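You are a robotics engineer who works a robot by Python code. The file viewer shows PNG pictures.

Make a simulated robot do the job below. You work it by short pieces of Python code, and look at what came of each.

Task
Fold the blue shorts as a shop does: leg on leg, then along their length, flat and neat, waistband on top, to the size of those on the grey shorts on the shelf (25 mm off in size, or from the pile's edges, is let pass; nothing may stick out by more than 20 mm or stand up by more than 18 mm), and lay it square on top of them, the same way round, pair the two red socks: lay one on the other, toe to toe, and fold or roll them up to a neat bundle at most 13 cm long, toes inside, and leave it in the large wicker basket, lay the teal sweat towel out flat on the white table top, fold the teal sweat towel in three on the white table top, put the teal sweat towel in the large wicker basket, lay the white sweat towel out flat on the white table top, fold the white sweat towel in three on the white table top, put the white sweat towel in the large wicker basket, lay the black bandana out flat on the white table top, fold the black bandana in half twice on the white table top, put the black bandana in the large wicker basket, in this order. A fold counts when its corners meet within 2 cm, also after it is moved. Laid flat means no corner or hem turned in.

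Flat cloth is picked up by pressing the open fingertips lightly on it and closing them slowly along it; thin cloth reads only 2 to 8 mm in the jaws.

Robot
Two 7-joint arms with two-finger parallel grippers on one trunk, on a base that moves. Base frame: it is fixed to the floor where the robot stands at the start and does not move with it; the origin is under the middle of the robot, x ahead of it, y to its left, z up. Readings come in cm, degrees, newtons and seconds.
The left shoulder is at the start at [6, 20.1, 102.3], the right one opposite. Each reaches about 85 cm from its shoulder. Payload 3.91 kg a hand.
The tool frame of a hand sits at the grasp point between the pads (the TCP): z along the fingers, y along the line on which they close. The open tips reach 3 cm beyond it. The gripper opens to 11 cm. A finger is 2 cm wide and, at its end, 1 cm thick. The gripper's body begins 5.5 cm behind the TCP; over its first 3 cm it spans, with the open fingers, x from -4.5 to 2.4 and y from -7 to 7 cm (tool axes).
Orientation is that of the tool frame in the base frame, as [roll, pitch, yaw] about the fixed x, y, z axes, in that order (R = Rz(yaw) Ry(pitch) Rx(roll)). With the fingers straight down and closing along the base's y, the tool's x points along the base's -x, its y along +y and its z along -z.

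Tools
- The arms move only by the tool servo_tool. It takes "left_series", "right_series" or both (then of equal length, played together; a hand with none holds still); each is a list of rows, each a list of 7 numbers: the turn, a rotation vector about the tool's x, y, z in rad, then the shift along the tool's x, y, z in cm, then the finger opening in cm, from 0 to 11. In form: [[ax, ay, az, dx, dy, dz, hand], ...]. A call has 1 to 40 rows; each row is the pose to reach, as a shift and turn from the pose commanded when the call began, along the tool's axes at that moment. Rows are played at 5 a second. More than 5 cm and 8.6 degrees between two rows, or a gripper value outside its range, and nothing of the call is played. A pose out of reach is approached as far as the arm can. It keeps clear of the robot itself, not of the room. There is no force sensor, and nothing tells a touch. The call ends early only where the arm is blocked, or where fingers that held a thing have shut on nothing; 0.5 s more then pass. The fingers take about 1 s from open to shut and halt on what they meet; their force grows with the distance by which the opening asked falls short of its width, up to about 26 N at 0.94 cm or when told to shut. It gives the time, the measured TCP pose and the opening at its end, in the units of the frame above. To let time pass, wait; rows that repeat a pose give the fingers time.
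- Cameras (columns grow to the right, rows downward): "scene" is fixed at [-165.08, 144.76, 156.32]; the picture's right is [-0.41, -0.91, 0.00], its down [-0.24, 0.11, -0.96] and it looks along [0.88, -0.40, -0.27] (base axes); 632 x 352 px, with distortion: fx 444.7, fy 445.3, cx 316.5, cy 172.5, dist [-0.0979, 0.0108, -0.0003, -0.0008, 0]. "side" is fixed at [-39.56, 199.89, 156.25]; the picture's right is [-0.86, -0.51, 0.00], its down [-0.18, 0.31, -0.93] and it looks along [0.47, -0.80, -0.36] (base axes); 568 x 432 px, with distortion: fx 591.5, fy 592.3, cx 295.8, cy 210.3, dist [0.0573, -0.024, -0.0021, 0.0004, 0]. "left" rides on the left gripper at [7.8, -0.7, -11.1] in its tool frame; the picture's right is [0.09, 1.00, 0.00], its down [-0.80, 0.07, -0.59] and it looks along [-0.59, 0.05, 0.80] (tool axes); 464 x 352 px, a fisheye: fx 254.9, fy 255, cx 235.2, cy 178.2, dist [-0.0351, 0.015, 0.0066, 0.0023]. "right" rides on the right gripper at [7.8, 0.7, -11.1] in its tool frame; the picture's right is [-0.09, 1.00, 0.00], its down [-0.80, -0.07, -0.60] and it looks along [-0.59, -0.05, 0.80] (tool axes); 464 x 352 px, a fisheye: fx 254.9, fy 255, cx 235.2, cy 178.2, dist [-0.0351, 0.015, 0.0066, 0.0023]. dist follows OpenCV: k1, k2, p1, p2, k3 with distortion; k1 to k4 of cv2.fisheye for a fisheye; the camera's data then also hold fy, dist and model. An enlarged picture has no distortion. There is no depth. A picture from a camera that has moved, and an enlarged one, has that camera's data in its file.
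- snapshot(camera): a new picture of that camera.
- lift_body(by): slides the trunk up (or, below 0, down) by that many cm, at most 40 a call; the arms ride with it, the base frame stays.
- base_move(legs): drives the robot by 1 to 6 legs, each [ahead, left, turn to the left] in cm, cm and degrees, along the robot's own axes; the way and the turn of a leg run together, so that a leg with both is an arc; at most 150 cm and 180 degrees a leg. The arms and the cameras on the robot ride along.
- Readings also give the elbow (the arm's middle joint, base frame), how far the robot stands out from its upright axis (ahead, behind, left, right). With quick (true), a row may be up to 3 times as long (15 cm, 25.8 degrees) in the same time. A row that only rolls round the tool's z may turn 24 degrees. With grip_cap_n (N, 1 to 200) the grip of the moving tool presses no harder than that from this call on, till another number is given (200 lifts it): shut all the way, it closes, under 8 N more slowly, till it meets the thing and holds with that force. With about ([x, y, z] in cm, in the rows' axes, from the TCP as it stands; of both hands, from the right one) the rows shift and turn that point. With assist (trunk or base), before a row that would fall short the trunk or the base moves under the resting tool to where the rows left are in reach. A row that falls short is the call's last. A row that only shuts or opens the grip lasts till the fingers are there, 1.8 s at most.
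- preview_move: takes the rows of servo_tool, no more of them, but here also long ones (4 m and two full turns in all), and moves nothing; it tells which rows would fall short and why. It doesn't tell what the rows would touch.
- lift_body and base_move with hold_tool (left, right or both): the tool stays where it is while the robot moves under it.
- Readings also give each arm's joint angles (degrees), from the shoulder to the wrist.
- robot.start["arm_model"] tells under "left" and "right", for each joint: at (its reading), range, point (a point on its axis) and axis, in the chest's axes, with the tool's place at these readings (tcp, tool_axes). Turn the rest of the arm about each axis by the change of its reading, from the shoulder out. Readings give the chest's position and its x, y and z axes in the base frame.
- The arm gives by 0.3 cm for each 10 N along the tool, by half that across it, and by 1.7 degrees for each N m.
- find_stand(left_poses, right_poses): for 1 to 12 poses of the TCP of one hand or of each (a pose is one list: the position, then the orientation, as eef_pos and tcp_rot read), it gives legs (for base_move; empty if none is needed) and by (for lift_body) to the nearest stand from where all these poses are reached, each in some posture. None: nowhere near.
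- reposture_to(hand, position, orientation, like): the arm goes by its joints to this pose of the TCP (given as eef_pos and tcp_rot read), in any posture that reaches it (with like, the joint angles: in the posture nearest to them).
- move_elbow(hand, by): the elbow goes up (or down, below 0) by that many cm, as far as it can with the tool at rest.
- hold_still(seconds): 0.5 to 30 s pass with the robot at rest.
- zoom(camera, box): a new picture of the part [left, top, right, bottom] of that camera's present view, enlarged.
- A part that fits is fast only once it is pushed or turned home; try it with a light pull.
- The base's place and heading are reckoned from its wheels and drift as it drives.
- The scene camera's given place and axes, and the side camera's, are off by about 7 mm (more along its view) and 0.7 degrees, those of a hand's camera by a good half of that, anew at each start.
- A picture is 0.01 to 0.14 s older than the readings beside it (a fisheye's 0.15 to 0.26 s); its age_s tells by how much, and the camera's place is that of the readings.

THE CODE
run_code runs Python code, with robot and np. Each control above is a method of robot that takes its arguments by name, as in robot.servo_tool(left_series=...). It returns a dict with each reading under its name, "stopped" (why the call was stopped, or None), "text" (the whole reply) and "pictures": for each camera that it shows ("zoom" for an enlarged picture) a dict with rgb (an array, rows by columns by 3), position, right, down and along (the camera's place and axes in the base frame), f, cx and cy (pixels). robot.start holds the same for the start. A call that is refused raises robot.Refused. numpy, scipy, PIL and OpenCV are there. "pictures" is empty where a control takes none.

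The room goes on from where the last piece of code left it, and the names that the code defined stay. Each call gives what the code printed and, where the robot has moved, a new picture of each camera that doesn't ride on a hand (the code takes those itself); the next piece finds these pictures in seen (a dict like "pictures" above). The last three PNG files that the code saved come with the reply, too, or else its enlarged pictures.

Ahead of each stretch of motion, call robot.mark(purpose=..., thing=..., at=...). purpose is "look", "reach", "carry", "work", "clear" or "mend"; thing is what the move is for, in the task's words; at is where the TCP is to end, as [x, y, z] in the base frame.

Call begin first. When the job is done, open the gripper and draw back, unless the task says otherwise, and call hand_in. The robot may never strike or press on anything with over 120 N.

Request:
begin()

```text
The code runs in /workdir/runs/start0.
t: 0.0
left_eef_pos: [34.24, 41.83, 99.88]
left_tcp_rot: [-179.9, 0.0, -179.9]
left_width: 11.0
left_joint angles: [19.4, 2.8, -7.5, 104.5, -19.3, 64.6, -19.6]
left_elbow: [7.6, 32.2, 133.8]
right_eef_pos: [30.69, 3.18, 99.92]
right_tcp_rot: [-179.9, -0.1, -179.9]
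right_width: 11.0
right_joint angles: [-45.3, 25.6, 4.4, 107.7, -16.6, 63.3, 59.1]
right_elbow: [16.3, -20.8, 134.5]
trunk travel left (down, up): [-46.7, 12.3]
robot x, y, heading: [0.15, 0.26, 0.1]
stands out: [39.0, 29.0, 49.0, 30.0]
chest position: [0.12, 0.1, 102.29]
chest axes: [[1.0, 0.0, -0.0012], [0.0, 1.0, -0.0009], [0.0012, 0.0009, 1.0]]
at 0 s; pictures: scene, side
```

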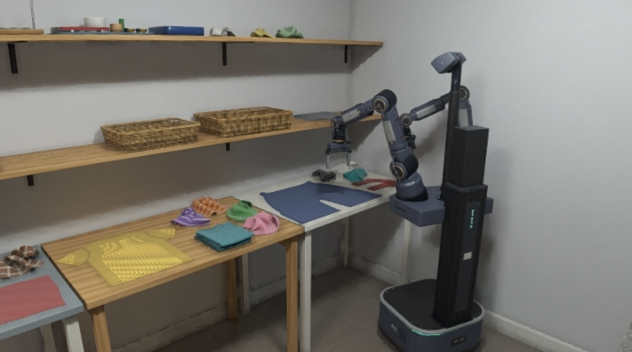

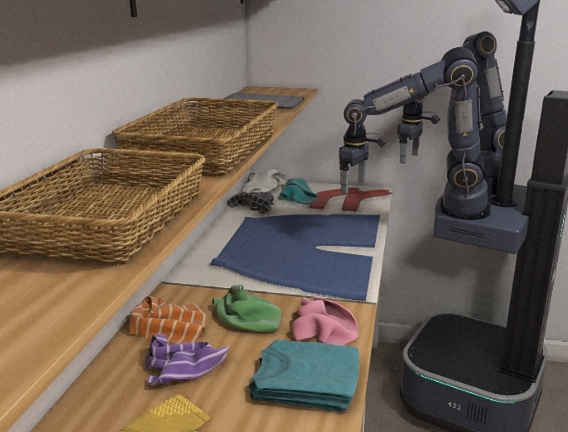

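```python
import json
from PIL import Image
print(robot.start.keys())
print({k:v for k,v in robot.start.items() if k not in('pictures',)})
def sv(p,name,s=1):
    im=Image.fromarray(p['rgb'])
    if s!=1: im=im.resize((int(im.width*s),int(im.height*s)),Image.LANCZOS)
    im.save(name)
r=robot.snapshot(camera='left'); L0=r['pictures']['left']; sv(L0,'l0.png',2)
r=robot.snapshot(camera='right'); R0=r['pictures']['right']; sv(R0,'r0.png',2)
print({k:v for k,v in R0.items() if k!='rgb'})
r=robot.zoom(camera='side',box=[190,150,410,320]); Z0=r['pictures']['zoom']; sv(Z0,'z0.png')
print({k:v for k,v in Z0.items() if k!='rgb'},Z0['rgb'].shape)
```

```text
dict_keys(['stopped', 'text', 't', 'left_eef_pos', 'left_tcp_rot', 'left_width', 'left_joint angles', 'left_elbow', 'right_eef_pos', 'right_tcp_rot', 'right_width', 'right_joint angles', 'right_elbow', 'trunk travel left (down, up)', 'robot x, y, heading', 'stands out', 'chest position', 'chest axes', 'pictures', 'arm_model'])
{'stopped': None, 'text': 't: 0.0\nleft_eef_pos: [34.24, 41.83, 99.88]\nleft_tcp_rot: [-179.9, 0.0, -179.9]\nleft_width: 11.0\nleft_joint angles: [19.4, 2.8, -7.5, 104.5, -19.3, 64.6, -19.6]\nleft_elbow: [7.6, 32.2, 133.8]\nright_eef_pos: [30.69, 3.18, 99.92]\nright_tcp_rot: [-179.9, -0.1, -179.9]\nright_width: 11.0\nright_joint angles: [-45.3, 25.6, 4.4, 107.7, -16.6, 63.3, 59.1]\nright_elbow: [16.3, -20.8, 134.5]\ntrunk travel left (down, up): [-46.7, 12.3]\nrobot x, y, heading: [0.15, 0.26, 0.1]\nstands out: [39.0, 29.0, 49.0, 30.0]\nchest position: [0.12, 0.1, 102.29]\nchest axes: [[1.0, 0.0, -0.0012], [0.0, 1.0, -0.0009], [0.0012, 0.0009, 1.0]]', 't': 0.0, 'left_eef_pos': [34.24, 41.83, 99.88], 'left_tcp_rot': [-179.9, 0.0, -179.9], 'left_width': 11.0, 'left_joint angles': [19.4, 2.8, -7.5, 104.5,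 -19.3, 64.6, -19.6], 'left_elbow': [7.6, 32.2, 133.8], 'right_eef_pos': [30.69, 3.18, 99.92], 'right_tcp_rot': [-179.9, -0.1, -179.9], 'right_width': 11.0, 'right_joint angles': [-45.3, 25.6, 4.4, 107.7, -16.6, 63.3, 59.1], 'right_elbow': [16.3, -20.8, 134.5], 'trunk travel left (down, up)': [-46.7, 12.3], 'robot x, y, heading': [0.15, 0.26, 0.1], 'stands out': [39.0, 29.0, 49.0, 30.0], 'chest position': [0.12, 0.1, 102.29], 'chest axes': [[1.0, 0.0, -0.0012], [0.0, 1.0, -0.0009], [0.0012, 0.0009, 1.0]], 'arm_model': {'left': {'at': [19.37, 2.82, -7.5, 104.51, -19.33, 64.64, -19.64], 'range': [[-129.0, 129.0], [-84.0, 118.0], [-147.0, 147.0], [2.0, 152.0], [-164.0, 164.0], [-115.0, 115.0], [-172.0, 172.0]], 'point': [[5.9, 14.54, -15.08], [5.88, 20.04, 0.05], [6.34, 23.66, 9.51], [7.41, 32.11, 31.59], [15.91, 35.16, 27.33], [33.97, 41.63, 18.27], [33.99, 41.64, 11.27]], 'axis': [[-0.0011, 0.342, 0.9397], [-0.3313, 0.8865, -0.323], [-0.0453, -0.3569, -0.933], [-0.4515, 0.8405, -0.2996], [-0.8513, -0.3053, 0.4267], [-0.3376, 0.9413, -0.0002], [-0.0017, -0.0004, 1.0]], 'slides': [False, False, False, False, False, False, False], 'tcp': [34.01, 41.64, -2.23], 'tool_axes': [[-1.0, -0.0015, -0.0017], [-0.0015, 1.0, 0.0004], [0.0017, 0.0004, -1.0]]}, 'right': {'at': [-45.28, 25.65, 4.42, 107.7, -16.62, 63.35, 59.12], 'range': [[-129.0, 129.0], [-84.0, 118.0], [-147.0, 147.0], [2.0, 152.0], [-164.0, 164.0], [-115.0, 115.0], [-172.0, 172.0]], 'point': [[5.9, -14.7, -15.1], [5.88, -20.24, 0.01], [8.96, -20.45, 9.67], [16.14, -20.95, 32.21], [20.71, -13.29, 27.74], [30.44, 3.0, 18.23], [30.44, 3.0, 11.23]], 'axis': [[0.0011, 0.3438, -0.9391], [-0.7108, 0.6608, 0.2411], [0.3035, -0.0212, 0.9526], [-0.7576, 0.601, 0.2547], [0.4583, 0.7676, -0.4481], [-0.8589, 0.5122, -0.0011], [0.0012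, -0.0001, -1.0]], 'slides': [False, False, False, False, False, False, False], 'tcp': [30.46, 3.0, -2.27], 'tool_axes': [[-1.0, -0.0012, -0.0012], [-0.0012, 1.0, -0.0001], [0.0012, -0.0001, -1.0]]}}}
{'position': array([ 22.91,   3.86, 111.08]), 'right': array([ 0.0874,  0.9962, -0.0018]), 'down': array([ 0.8017, -0.0692,  0.5938]), 'along': array([ 0.5914, -0.0534, -0.8047]), 'f': 254.9, 'cx': 235.2, 'cy': 178.2, 'fy': 255.0, 'dist': array([-0.0351,  0.015 ,  0.0066,  0.0023]), 'model': 'fisheye', 'age_s': 0.196}
{'position': array([-39.56, 199.89, 156.25]), 'right': array([-0.8605, -0.5094,  0.    ]), 'down': array([-0.1843,  0.3113, -0.9323]), 'along': array([ 0.4749, -0.8023, -0.3617]), 'f': 1513.1, 'cx': 273.3, 'cy': 153.8, 'age_s': 0.129} (434, 568, 3)
at 0 s; pictures: l0.png, r0.png, z0.png
```

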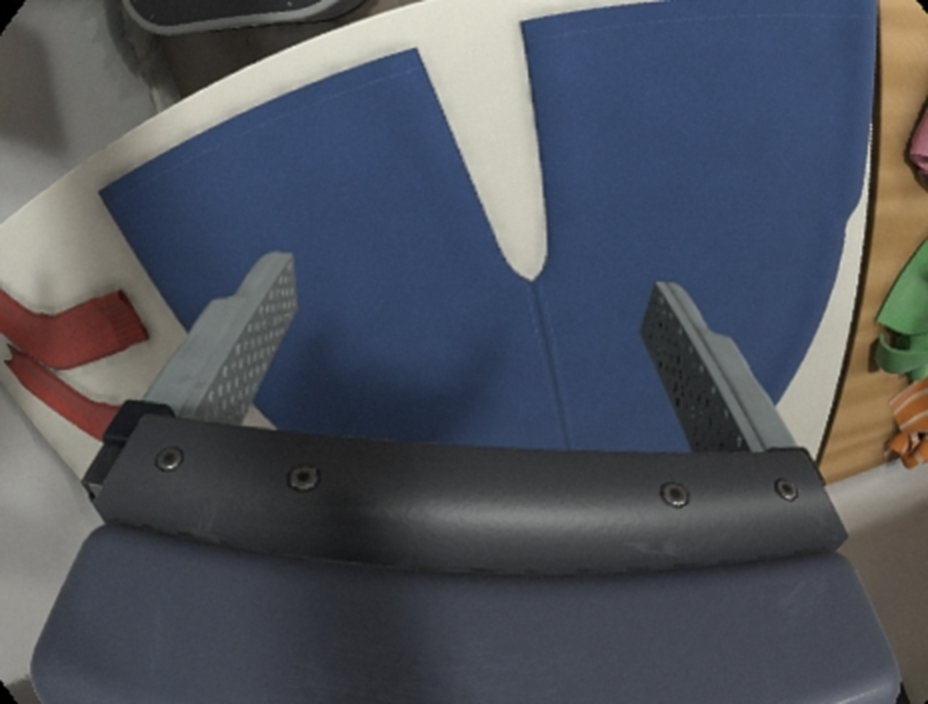

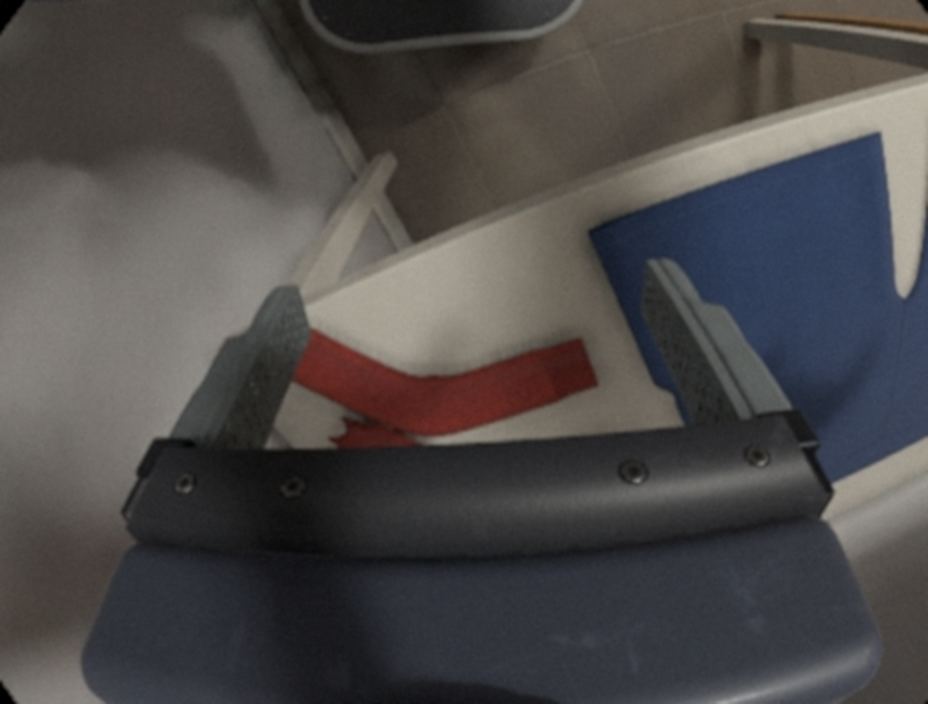

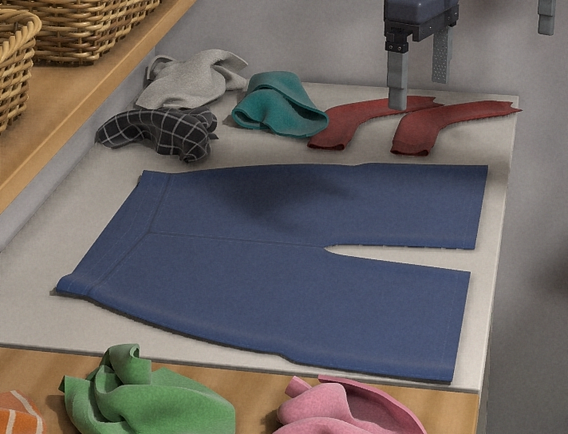

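```python
import cv2
from scipy.spatial.transform import Rotation as Rot
def ray(p,uv):
    uv=np.atleast_2d(np.array(uv,float))
    K=np.array([[p['f'],0,p['cx']],[0,p.get('fy',p['f']),p['cy']],[0,0,1]])
    if p.get('model')=='fisheye':
        xd=(uv[:,0]-p['cx'])/p['f']; yd=(uv[:,1]-p['cy'])/p['fy']
        td=np.hypot(xd,yd); th=td.copy(); k=p['dist']
        for _ in range(30):
            th=td/(1+k[0]*th**2+k[1]*th**4+k[2]*th**6+k[3]*th**8)
        s=np.sin(th)/np.maximum(td,1e-9)
        d=np.stack([xd*s,yd*s,np.cos(th)],1)
    else:
        if 'dist' in p and p['dist'] is not None:
            n=cv2.undistortPoints(uv.reshape(-1,1,2),K,np.array(p['dist'],float)).reshape(-1,2)
        else: n=(uv-[p['cx'],p['cy']])/[K[0,0],K[1,1]]
        d=np.c_[n,np.ones(len(n))]
    M=np.stack([p['right'],p['down'],p['along']])
    d=d@M
    return d/np.linalg.norm(d,axis=1,keepdims=True)
def proj(p,P):
    P=np.atleast_2d(np.array(P,float))
    M=np.stack([p['right'],p['down'],p['along']])
    c=(P-p['position'])@np.linalg.inv(M)
    fy=p.get('fy',p['f'])
    if p.get('model')=='fisheye':
        r=np.hypot(c[:,0],c[:,1]); th=np.arctan2(r,c[:,2]); k=p['dist']
        td=th*(1+k[0]*th**2+k[1]*th**4+k[2]*th**6+k[3]*th**8)
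        x=c[:,0]/np.maximum(r,1e-9)*td; y=c[:,1]/np.maximum(r,1e-9)*td
    else:
        z=np.where(c[:,2]>1e-3,c[:,2],1e-3)
        x=c[:,0]/z; y=c[:,1]/z
        if 'dist' in p and p['dist'] is not None:
            k1,k2,p1,p2,k3=p['dist']; r2=x*x+y*y
            f=1+k1*r2+k2*r2**2+k3*r2**3
            x,y=x*f+2*p1*x*y+p2*(r2+2*x*x), y*f+p1*(r2+2*y*y)+2*p2*x*y
    return np.stack([x*p['f']+p['cx'],y*fy+p['cy']],1)
def onz(p,uv,z):
    d=ray(p,uv); t=(z-p['position'][2])/d[:,2]
    return p['position']+d*t[:,None]
def tri(*obs):
    A=np.zeros((3,3));b=np.zeros(3);ls=[]
    for p,uv in obs:
        d=ray(p,uv)[0];M=np.eye(3)-np.outer(d,d);A+=M;b+=M@p['position'];ls.append((M,p['position']))
    X=np.linalg.solve(A,b)
    return X.round(2),[round(float(np.linalg.norm(M@(X-o))),2) for M,o in ls]
np.set_printoptions(precision=2,suppress=True,linewidth=150)
print(tri((L0,(532/2,281/2)),(R0,(904/2,298/2)),(Z0,(324,248))))
print(tri((L0,(532/2,281/2)),(R0,(904/2,298/2))))
print(tri((L0,(100/2,191/2)),(R0,(589/2,232/2)),(Z0,(488,165))))
print(tri((L0,(100/2,191/2)),(R0,(589/2,232/2))))
print(tri((L0,(417/2,48/2)),(R0,(880/2,132/2)),(Z0,(475,249))))
print(tri((L0,(521/2,21/2)),(Z0,(471,272))))
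r=robot.zoom(camera='side',box=[200,70,330,130]); Z1=r['pictures']['zoom']; sv(Z1,'z1.png',1.5)
r=robot.zoom(camera='scene',box=[180,85,400,150]); Z2=r['pictures']['zoom']; sv(Z2,'z2.png',1.5)
r=robot.zoom(camera='scene',box=[220,150,410,245]); Z3=r['pictures']['zoom']; sv(Z3,'z3.png',1.5)
for z in (Z1,Z2,Z3): print(z['rgb'].shape,z['f'])
```

```text
(array([44.09, 47.2 , 76.36]), [0.28, 0.59, 0.71])
(array([44.59, 47.5 , 76.18]), [0.25, 0.25])
(array([37.08, 11.08, 76.72]), [0.16, 0.49, 0.62])
(array([37.28, 11.19, 77.07]), [0.15, 0.15])
(array([27.52, 37.66, 76.18]), [0.1, 0.65, 0.58])
(array([24.79, 44.19, 76.11]), [0.16, 0.16])
(434, 568, 3) 2589.7
(351, 632, 3) 1264.2
(351, 632, 3) 1469.0
at 0 s; pictures: z1.png, z2.png, z3.png
```

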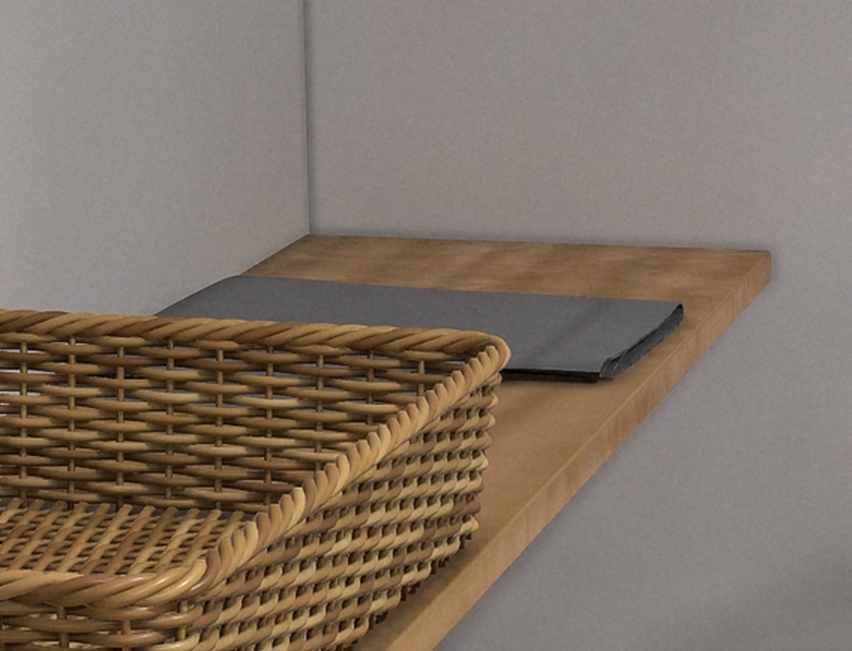

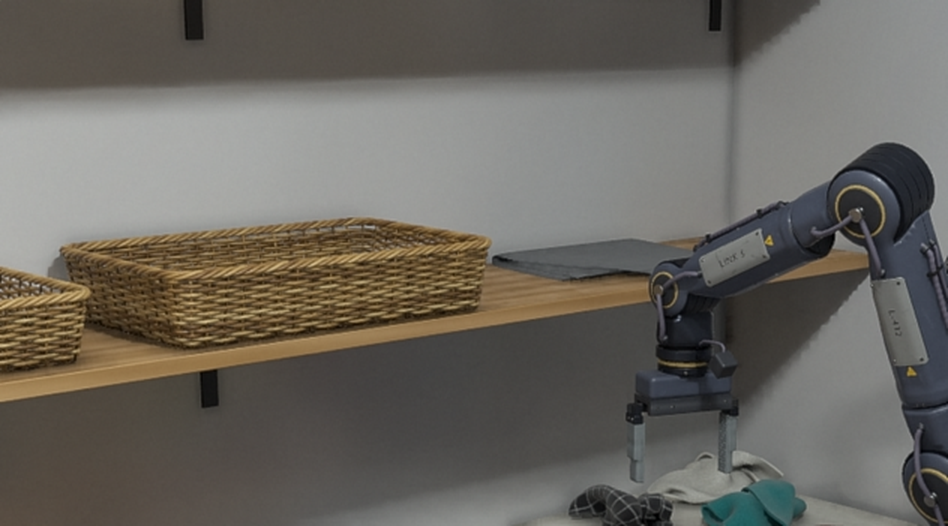

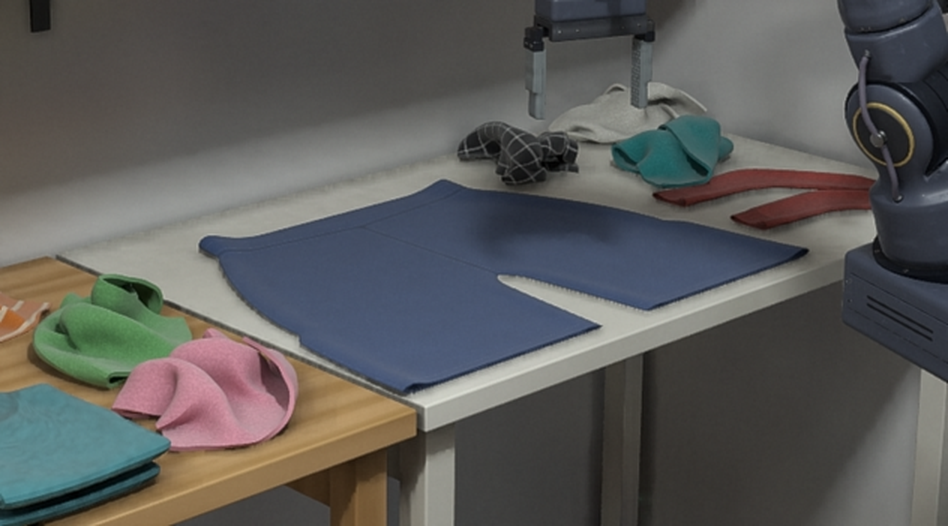

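```python
from PIL import ImageDraw
TH=np.radians(20)
def Rt(): 
    c,s=np.cos(TH),np.sin(TH); return np.array([[c,-s,0],[s,c,0],[0,0,1]])
def T2B(P): return np.array(P,float)@Rt().T
def B2T(P): return np.array(P,float)@Rt()
def ortho(p,z,ur,vr,s=8,grid=5,name=None,marks=None):
    # picture: up = +u (away), left = +v
    us=np.arange(ur[1],ur[0],-1/s); vs=np.arange(vr[1],vr[0],-1/s)
    U,V=np.meshgrid(us,vs,indexing='ij')
    P=T2B(np.stack([U.ravel(),V.ravel(),np.full(U.size,z)],1))
    q=proj(p,P).astype(np.float32)
    im=cv2.remap(p['rgb'],q[:,0].reshape(U.shape),q[:,1].reshape(U.shape),cv2.INTER_CUBIC)
    I=Image.fromarray(im)
    if grid:
        d=ImageDraw.Draw(I,'RGBA')
        for u in np.arange(np.ceil(ur[0]/grid)*grid,ur[1],grid):
            y=(ur[1]-u)*s; d.line([(0,y),(I.width,y)],fill=(255,255,0,60 if u%10 else 110)); d.text((1,y-10),str(int(u)),fill=(255,60,255,255))
        for v in np.arange(np.ceil(vr[0]/grid)*grid,vr[1],grid):
            x=(vr[1]-v)*s; d.line([(x,0),(x,I.height)],fill=(255,255,0,60 if v%10 else 110)); d.text((x+1,0),str(int(v)),fill=(255,60,255,255))
        if marks is not None:
            for m in marks:
                x=(vr[1]-m[1])*s;y=(ur[1]-m[0])*s; d.ellipse([x-3,y-3,x+3,y+3],outline=(255,0,0,255))
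    if name: I.save(name)
    return I
ortho(Z0,76,(25,105),(-50,70),name='o1.png')
ortho(Z3,76,(25,105),(-50,70),name='o2.png')
ortho(L0,76,(25,105),(-50,70),name='o3.png')
```

```text
at 0 s; pictures: o1.png, o2.png, o3.png
```

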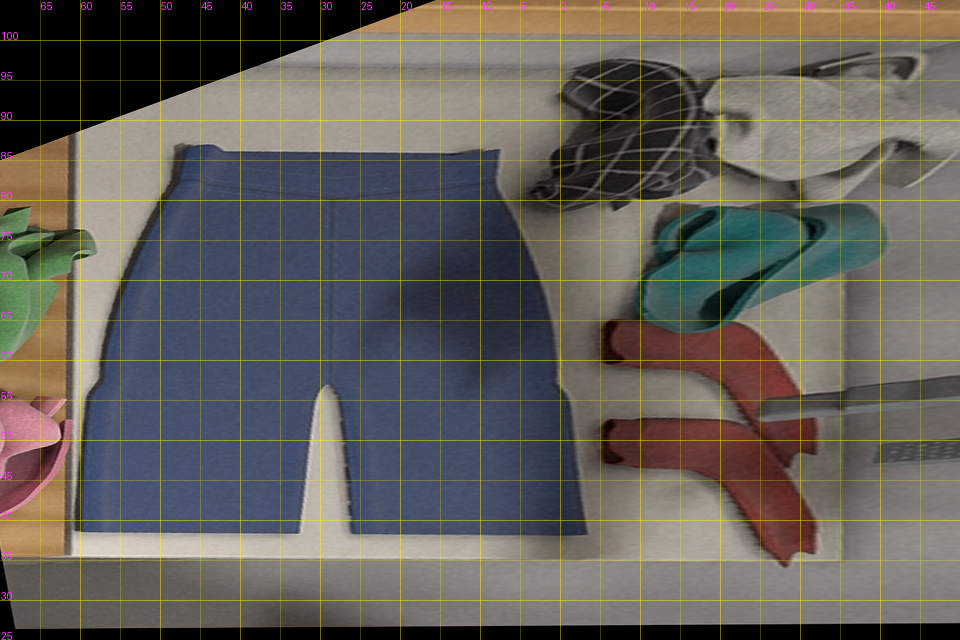

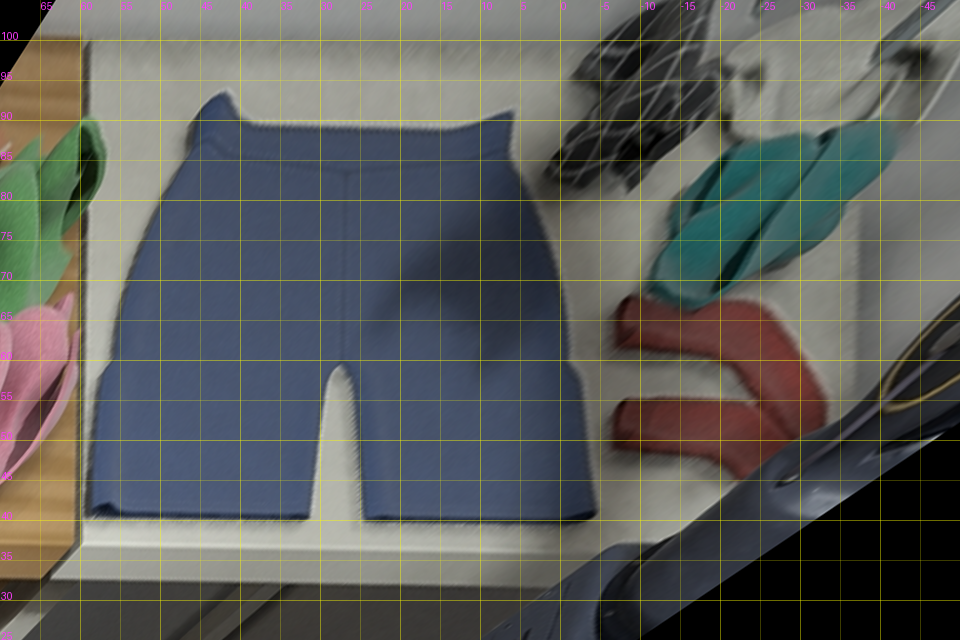

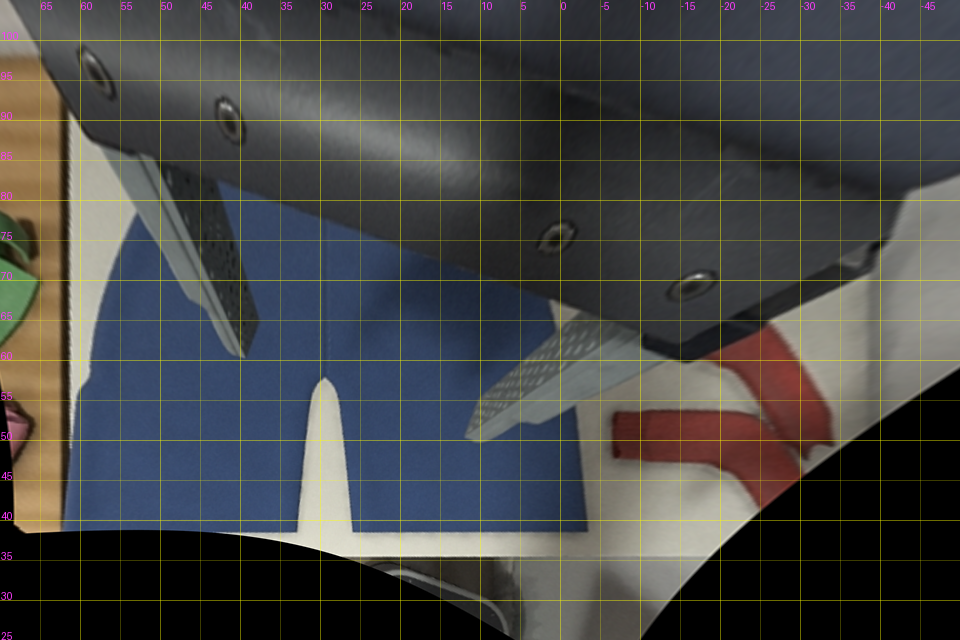

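```python
r=robot.zoom(camera='side',box=[0,80,300,280]); Z4=r['pictures']['zoom']; sv(Z4,'z4.png',1.75)
r=robot.zoom(camera='scene',box=[285,95,390,135]); Z5=r['pictures']['zoom']; sv(Z5,'z5.png',1.75)
r=robot.zoom(camera='scene',box=[90,90,300,170]); Z6=r['pictures']['zoom']; sv(Z6,'z6.png',1.75)
```

```text
at 0 s; pictures: z4.png, z5.png, z6.png
```

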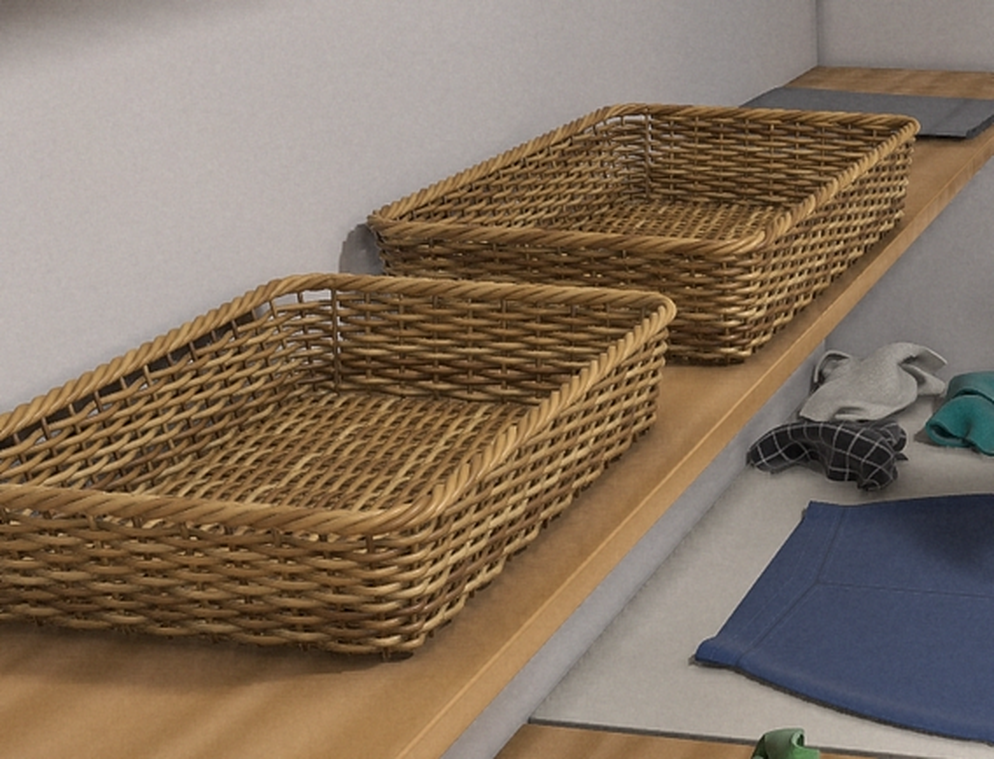

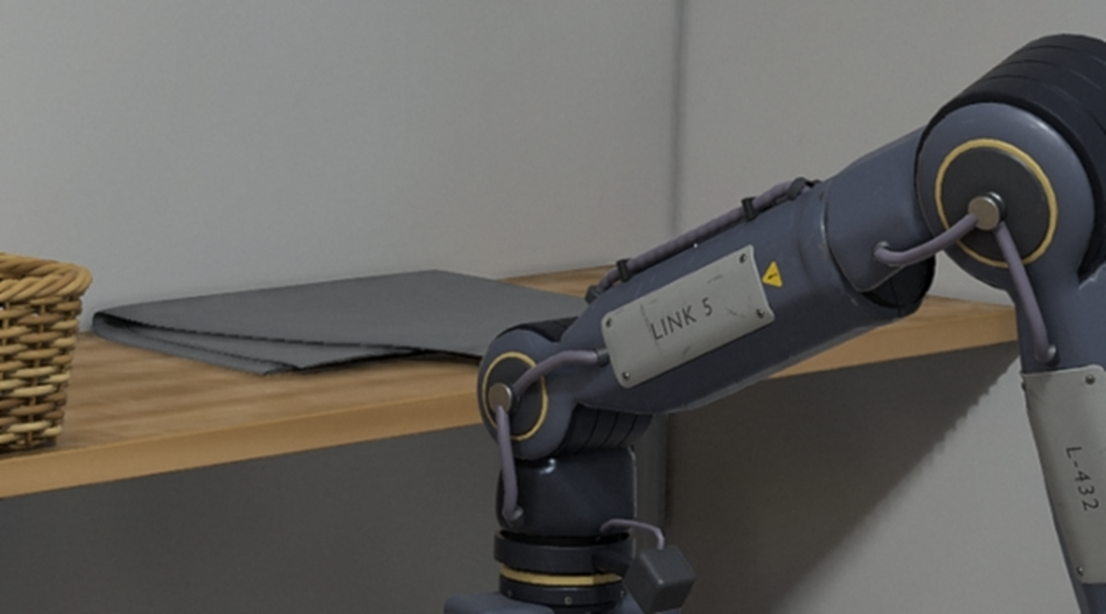

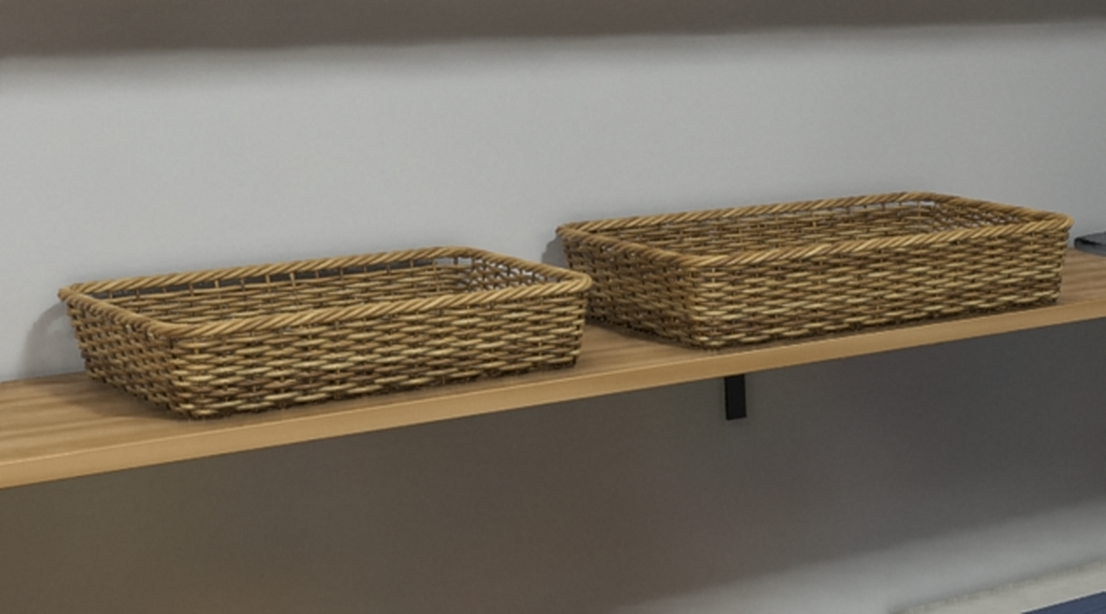

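```python
from scipy.optimize import least_squares
def adj(p,c):
    q=dict(p); Rr=Rot.from_rotvec(c[:3]).as_matrix()
    for k in('right','down','along'): q[k]=Rr@np.array(p[k],float)
    q['position']=np.array(p['position'],float)+c[3:6]
    return q
S0=robot.start['pictures']['scene']; D0=robot.start['pictures']['side']
a=lambda x,y,s:(x/s,y/s)
pts=[
 [('L',L0,(266,140.5)),('R',R0,(452,149)),('D',Z0,(324,248)),('S',Z3,a(498,276,1.5))],
 [('L',L0,(50,95.5)),('R',R0,(294.5,116)),('D',Z0,(488,165)),('S',Z3,a(808,251,1.5))],
 [('L',L0,(208.5,24)),('R',R0,(440,66)),('D',Z0,(475,249)),('S',Z3,a(648,309,1.5))],
 [('L',L0,(260.5,10.5)),('D',Z0,(471,272)),('S',Z3,a(601,325,1.5))],
 [('D',Z0,(143,170)),('S',Z3,a(443,180,1.5))],
 [('D',Z0,(484,393)),('S',Z3,a(424,407,1.5))],
 [('D',Z4,a(530,721,1.75)),('S',Z3,a(54,256,1.5))],
 [('D',Z0,(152,232)),('S',Z3,a(364,228,1.5))],
]
def tri2(obs,C): return tri(*[(adj(p,C[k]),uv) for k,p,uv in obs])
def res(x):
    C={k:x[6*i:6*i+6] for i,k in enumerate('LRDS')}
    r=[]
    for i,k in enumerate('LRDS'):
        f=0.55 if k in'LR' else 1
        r+=list(C[k][:3]/np.radians(0.45*f))+list(C[k][3:]/(0.5*f))
    for j,o in enumerate(pts):
        X=x[24+3*j:27+3*j]
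        for k,p,uv in o:
            r+=list((proj(adj(p,C[k]),X)[0]-uv)/(0.8 if k in 'LR' else 1.5))
    zs=x[24+2::3]
    r+=[(zs[0]-zs[1])/.2,(zs[2]-zs[1])/.2,(zs[3]-zs[1])/.2,(zs[5]-zs[6])/.1,(zs[1]-zs[5]-.3)/.25]
    return np.array(r)
x0=np.r_[np.zeros(24),np.concatenate([tri(*[(p,uv) for k,p,uv in o])[0] for o in pts])]
s=least_squares(res,x0); CAL={k:s.x[6*i:6*i+6] for i,k in enumerate('LRDS')}
for k in CAL: print(k,np.degrees(CAL[k][:3]),CAL[k][3:])
print(B2T(s.x[24:].reshape(-1,3)), s.cost)
def tt(*o):
    X,e=tri(*[(adj(p,CAL[k]),uv) for k,p,uv in o]); return B2T(X),e
print('big basket front-left rim',tt(('D',Z4,a(755,243,1.75)),('S',Z6,a(700,261,1.75))))
print('big basket front-right rim',tt(('D',Z4,a(915,122,1.75)),('S',Z6,a(1068,218,1.75))))
print('big basket back-left rim',tt(('D',Z4,a(375,220,1.75)),('S',Z6,a(563,231,1.75))))
print('big basket back-right rim',tt(('D',Z4,a(620,107,1.75)),('S',Z6,a(915,195,1.75))))
print('big basket fl foot',tt(('D',Z4,a(735,362,1.75)),('S',Z6,a(706,348,1.75))))
print('small front-left rim',tt(('D',Z4,a(415,515,1.75)),('S',Z6,a(180,333,1.75))))
print('small front-right rim',tt(('D',Z4,a(668,302,1.75)),('S',Z6,a(586,281,1.75))))
print('shelf corner',tt(('D',Z1,a(770,251,1.5)),('S',S0,(381,117))))
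print('grey back right',tt(('D',Z1,a(240,276,1.5)),('S',Z5,a(436,270,1.75))))
```

```text
L [ 0.08 -0.06 -0.04] [ 0.21 -0.   -0.21]
R [0.07 0.1  0.18] [-0.23  0.01  0.14]
D [-0.05  0.02  0.25] [ 0.11 -0.18  0.35]
S [-0.24  0.12  0.09] [-0.04  0.15 -0.12]
[[57.73 29.42 76.66]
 [38.97 -2.11 76.76]
 [38.91 26.03 76.66]
 [38.87 32.96 76.7 ]
 [86.43 10.57 77.59]
 [35.63 61.33 76.49]
 [97.08 61.09 76.5 ]
 [80.03 29.44 76.92]] 5.9849358432298585
big basket front-left rim (array([ 68.48,  82.87, 125.1 ]), [0.03, 0.03])
big basket front-right rim (array([ 67.62,  40.05, 124.93]), [0.22, 0.22])
big basket back-left rim (array([ 95.43,  81.15, 124.87]), [0.02, 0.02])
big basket back-right rim (array([ 93.84,  39.22, 124.93]), [0.06, 0.06])
big basket fl foot (array([ 70.66,  81.39, 116.65]), [0.12, 0.12])
small front-left rim (array([ 70.09, 127.92, 124.2 ]), [0.07, 0.07])
small front-right rim (array([ 70.83,  92.97, 124.04]), [0.14, 0.14])
shelf corner (array([ 67.79, -35.64, 115.43]), [0.63, 0.63])
grey back right (array([ 94.84, -13.11, 117.63]), [0.11, 0.11])
at 0 s; pictures: none, as the robot has not moved
```

```python
r=robot.zoom(camera='side',box=[222,82,312,118]); Z7=r['pictures']['zoom']; sv(Z7,'z7.png',1.8)
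A=ortho(adj(Z7,CAL['D']),117.5,(60,102),(-40,45),s=10)
B=ortho(adj(Z5,CAL['S']),117.5,(60,102),(-40,45),s=10)
I=Image.new('RGB',(A.width,A.height*2)); I.paste(A,(0,0)); I.paste(B,(0,A.height)); I.save('o1.png')
r=robot.zoom(camera='scene',box=[290,105,345,130]); Z8=r['pictures']['zoom']; sv(Z8,'z8.png',1.8)
print(B2T(onz(adj(S0,CAL['S']),[(383,42),(383,46)],157)))
for uv in [(383,42),(383,46),(0,35),(0,41)]:
    d=B2T(ray(adj(S0,CAL['S']),uv))[0]; o=B2T(adj(S0,CAL['S'])['position']); print(uv,o+d*(67-o[0])/d[0], o+d*(-35.6-o[1])/d[1])
```

```text
[[-79.21 158.03 157.  ]
 [-56.95 128.81 157.  ]]
(383, 42) [ 67.   -33.71 161.43] [ 68.44 -35.6  161.48]
(383, 46) [ 67.   -33.85 159.04] [ 68.33 -35.6  159.06]
(0, 35) [ 67.   166.32 162.42] [1390.85  -35.6   210.1 ]
(0, 41) [ 67.   166.55 160.53] [1403.96  -35.6   194.07]
at 0 s; pictures: z7.png, o1.png, z8.png
```

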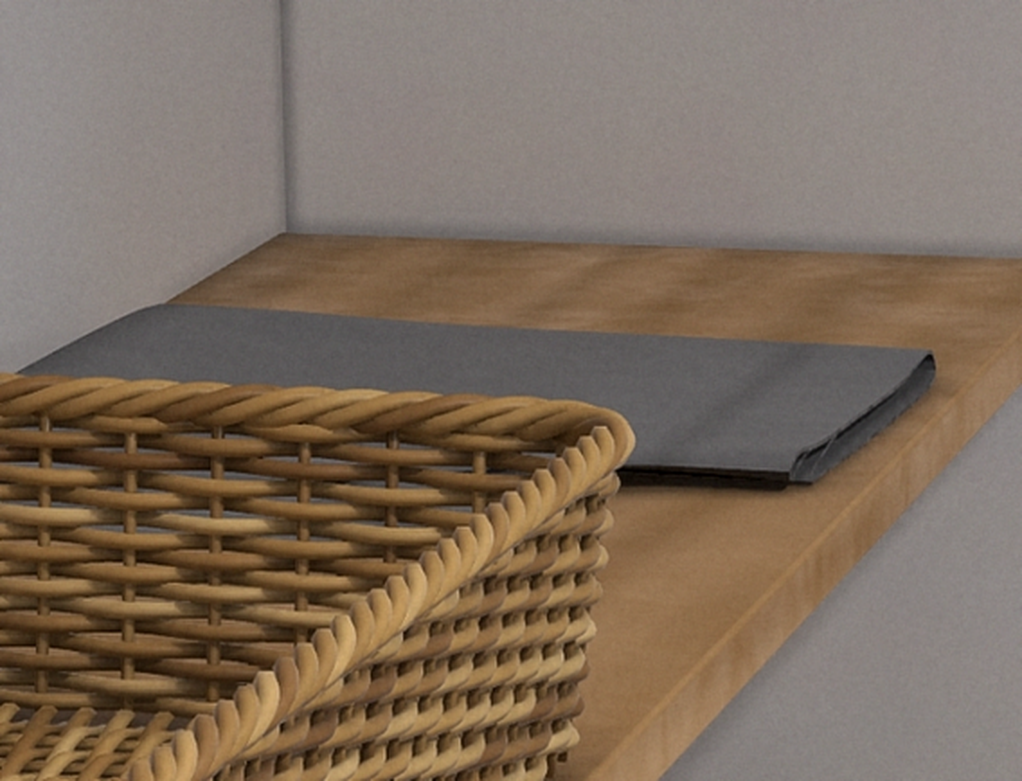

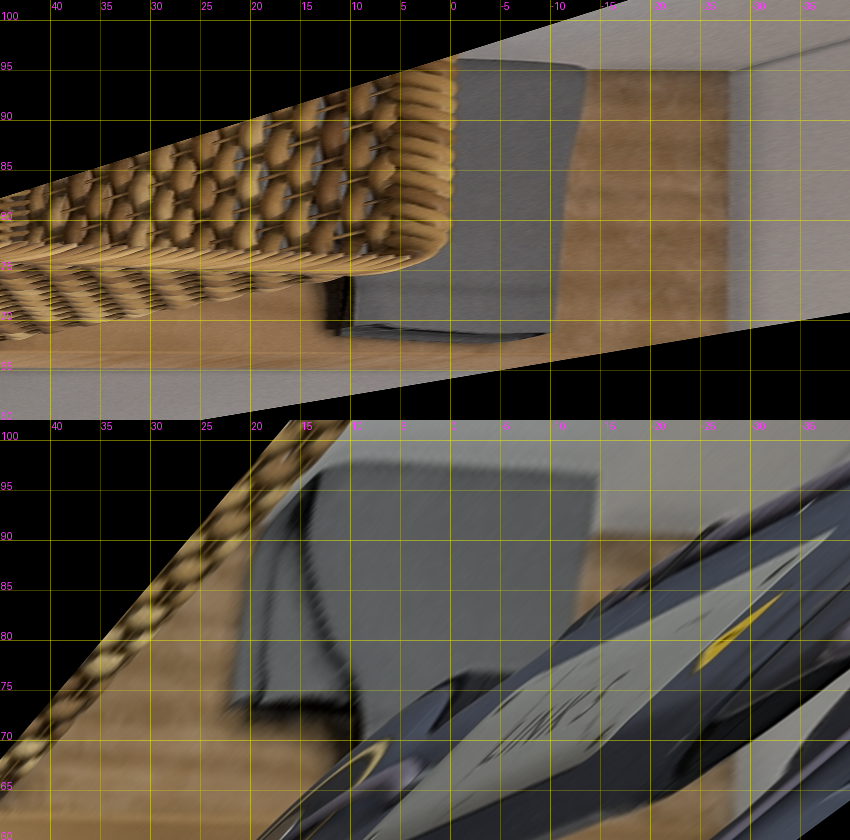

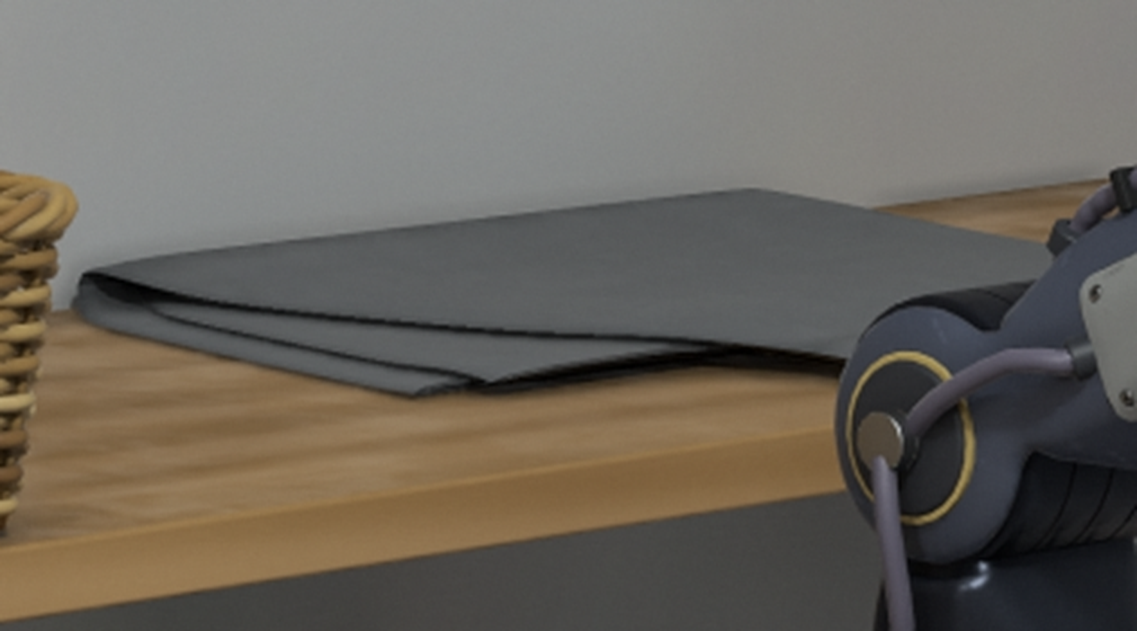

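```python
r=robot.zoom(camera='side',box=[380,170,568,432]); Za=r['pictures']['zoom']; sv(Za,'za.png',1.8)
r=robot.zoom(camera='scene',box=[280,170,520,352]); Zb=r['pictures']['zoom']; sv(Zb,'zb.png',1.8)
print(robot.preview_move(right_series=[[0,0,0,-10,0,-20,11]]))
```

```text
{'stopped': None, 'text': 'every row is in reach', 'every row is in reach': '', 'pictures': {}}
at 0 s; pictures: scene, side, za.png, zb.png
```

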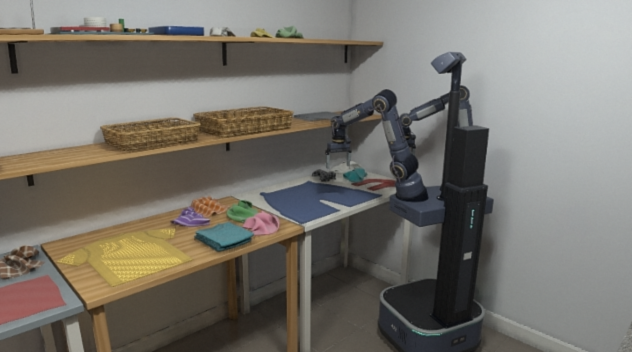

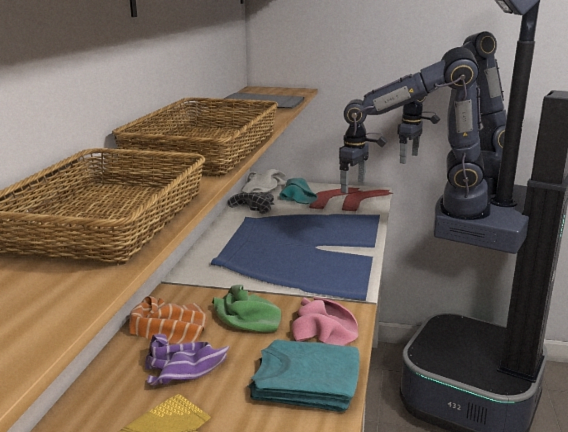

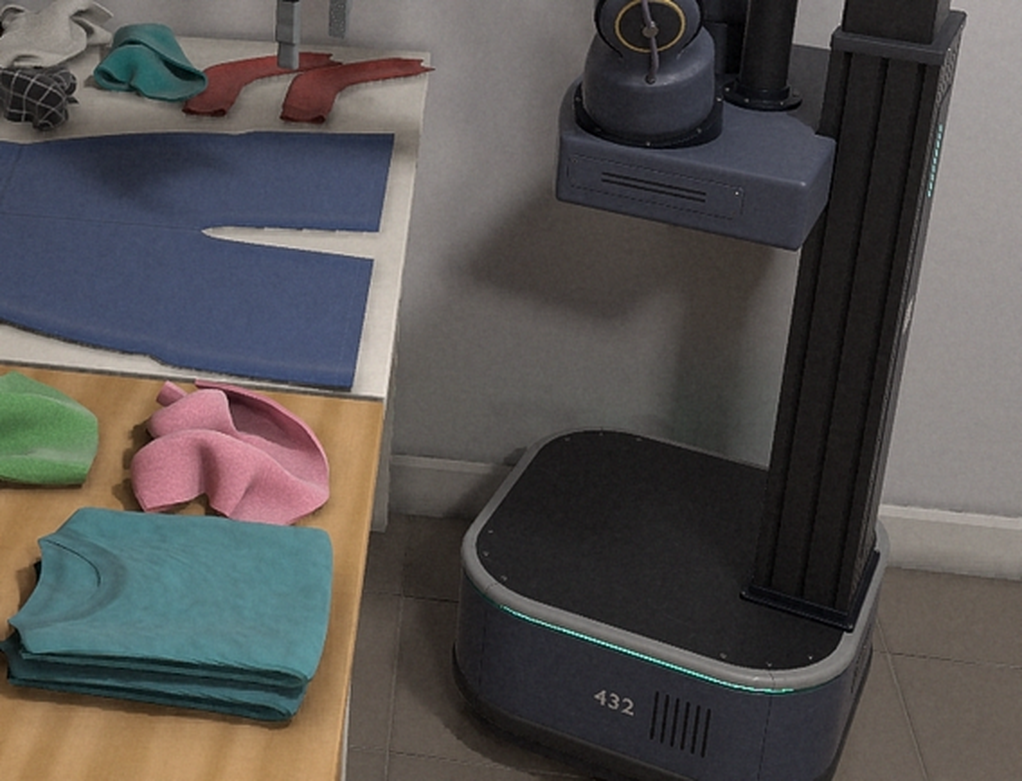

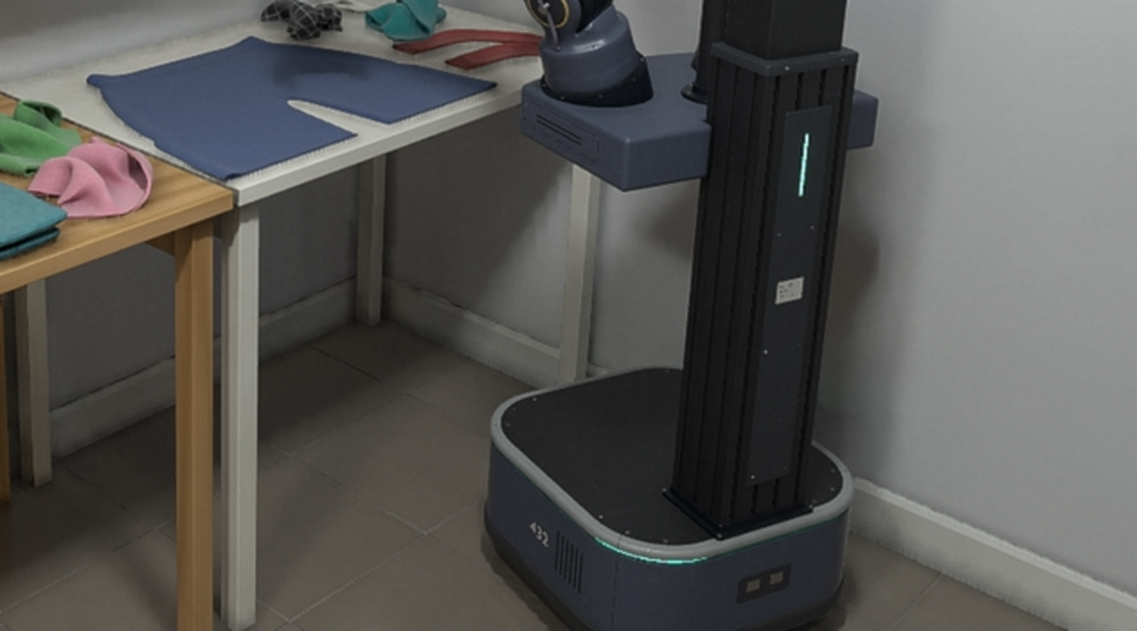

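```python
print('chest FL bottom',tri((adj(Za,CAL['D']),a(558,198,1.8)),(adj(Zb,CAL['S']),a(521,132,1.8))))
print('chest BL bottom',tri((adj(Za,CAL['D']),a(798,251,1.8)),(adj(Zb,CAL['S']),a(624,190,1.8))))
print('chest BL top',tri((adj(Za,CAL['D']),a(808,186,1.8)),(adj(Zb,CAL['S']),a(624,141,1.8))))
print('base led end',tri((adj(Za,CAL['D']),a(486,596,1.8)),(adj(Zb,CAL['S']),a(490,440,1.8))))
print(onz(adj(Za,CAL['D']),np.array([(463,550),(500,487),(560,432),(640,430),(500,595),(760,688),(850,660),(886,550)])/1.8,28))
AM=robot.start['arm_model']
def fk(h,q):
    m=AM[h]; Rm=np.eye(3); t=np.zeros(3); pts=[]
    for i in range(7):
        p=np.array(m['point'][i]); ax=np.array(m['axis'][i]); ax=ax/np.linalg.norm(ax)
        pts.append(Rm@p+t)
        Ri=Rot.from_rotvec(ax*np.radians(q[i]-m['at'][i])).as_matrix()
        t=t+Rm@(p-Ri@p); Rm=Rm@Ri
    return Rm@np.array(m['tcp'])+t, Rm@np.array(m['tool_axes']).T, np.array(pts)
for h in AM:
    p,Rr,P=fk(h,AM[h]['at']); print(p,np.linalg.norm(P[3]-P[1]),np.linalg.norm(P[5]-P[3]))
    print(fk(h,[0]*7))
```

```text
chest FL bottom (array([13.06, 22.77, 78.12]), [0.12, 0.12])
chest BL bottom (array([-12.47,  22.98,  78.17]), [0.03, 0.03])
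chest BL top (array([-12.62,  23.66,  85.6 ]), [0.1, 0.1])
base led end (array([17.39, 22.56, 23.38]), [0.65, 0.65])
[[ 21.55  20.31  28.  ]
 [ 22.58   4.55  28.  ]
 [ 20.3  -12.81  28.  ]
 [ 10.98 -19.02  28.  ]
 [ 14.43  26.65  28.  ]
 [-15.98  27.95  28.  ]
 [-23.54  17.86  28.  ]
 [-23.26  -6.55  28.  ]]
[34.01 41.64 -2.23] 33.805286568819376 31.20074358088281
(array([ 5.79, 49.29, 80.4 ]), array([[ 1.  ,  0.  , -0.  ],
       [ 0.  ,  0.94,  0.34],
       [ 0.  , -0.34,  0.94]]), array([[  5.9 ,  14.54, -15.08],
       [  5.88,  20.04,   0.05],
       [  5.87,  23.51,   9.58],
       [  5.84,  31.61,  31.81],
       [  5.83,  35.02,  41.2 ],
       [  5.81,  42.28,  61.13],
       [  5.8 ,  44.67,  67.71]]))
[30.46  3.   -2.27] 33.80253984540215 31.201488746532593
(array([  5.78, -49.62,  80.31]), array([[ 1.  , -0.  , -0.  ],
       [-0.  ,  0.94, -0.34],
       [ 0.  ,  0.34,  0.94]]), array([[  5.9 , -14.7 , -15.1 ],
       [  5.88, -20.24,   0.01],
       [  5.87, -23.72,   9.53],
       [  5.84, -31.86,  31.75],
       [  5.83, -35.28,  41.12],
       [  5.8 , -42.58,  61.05],
       [  5.8 , -44.98,  67.63]]))
at 0 s; pictures: none, as the robot has not moved
```

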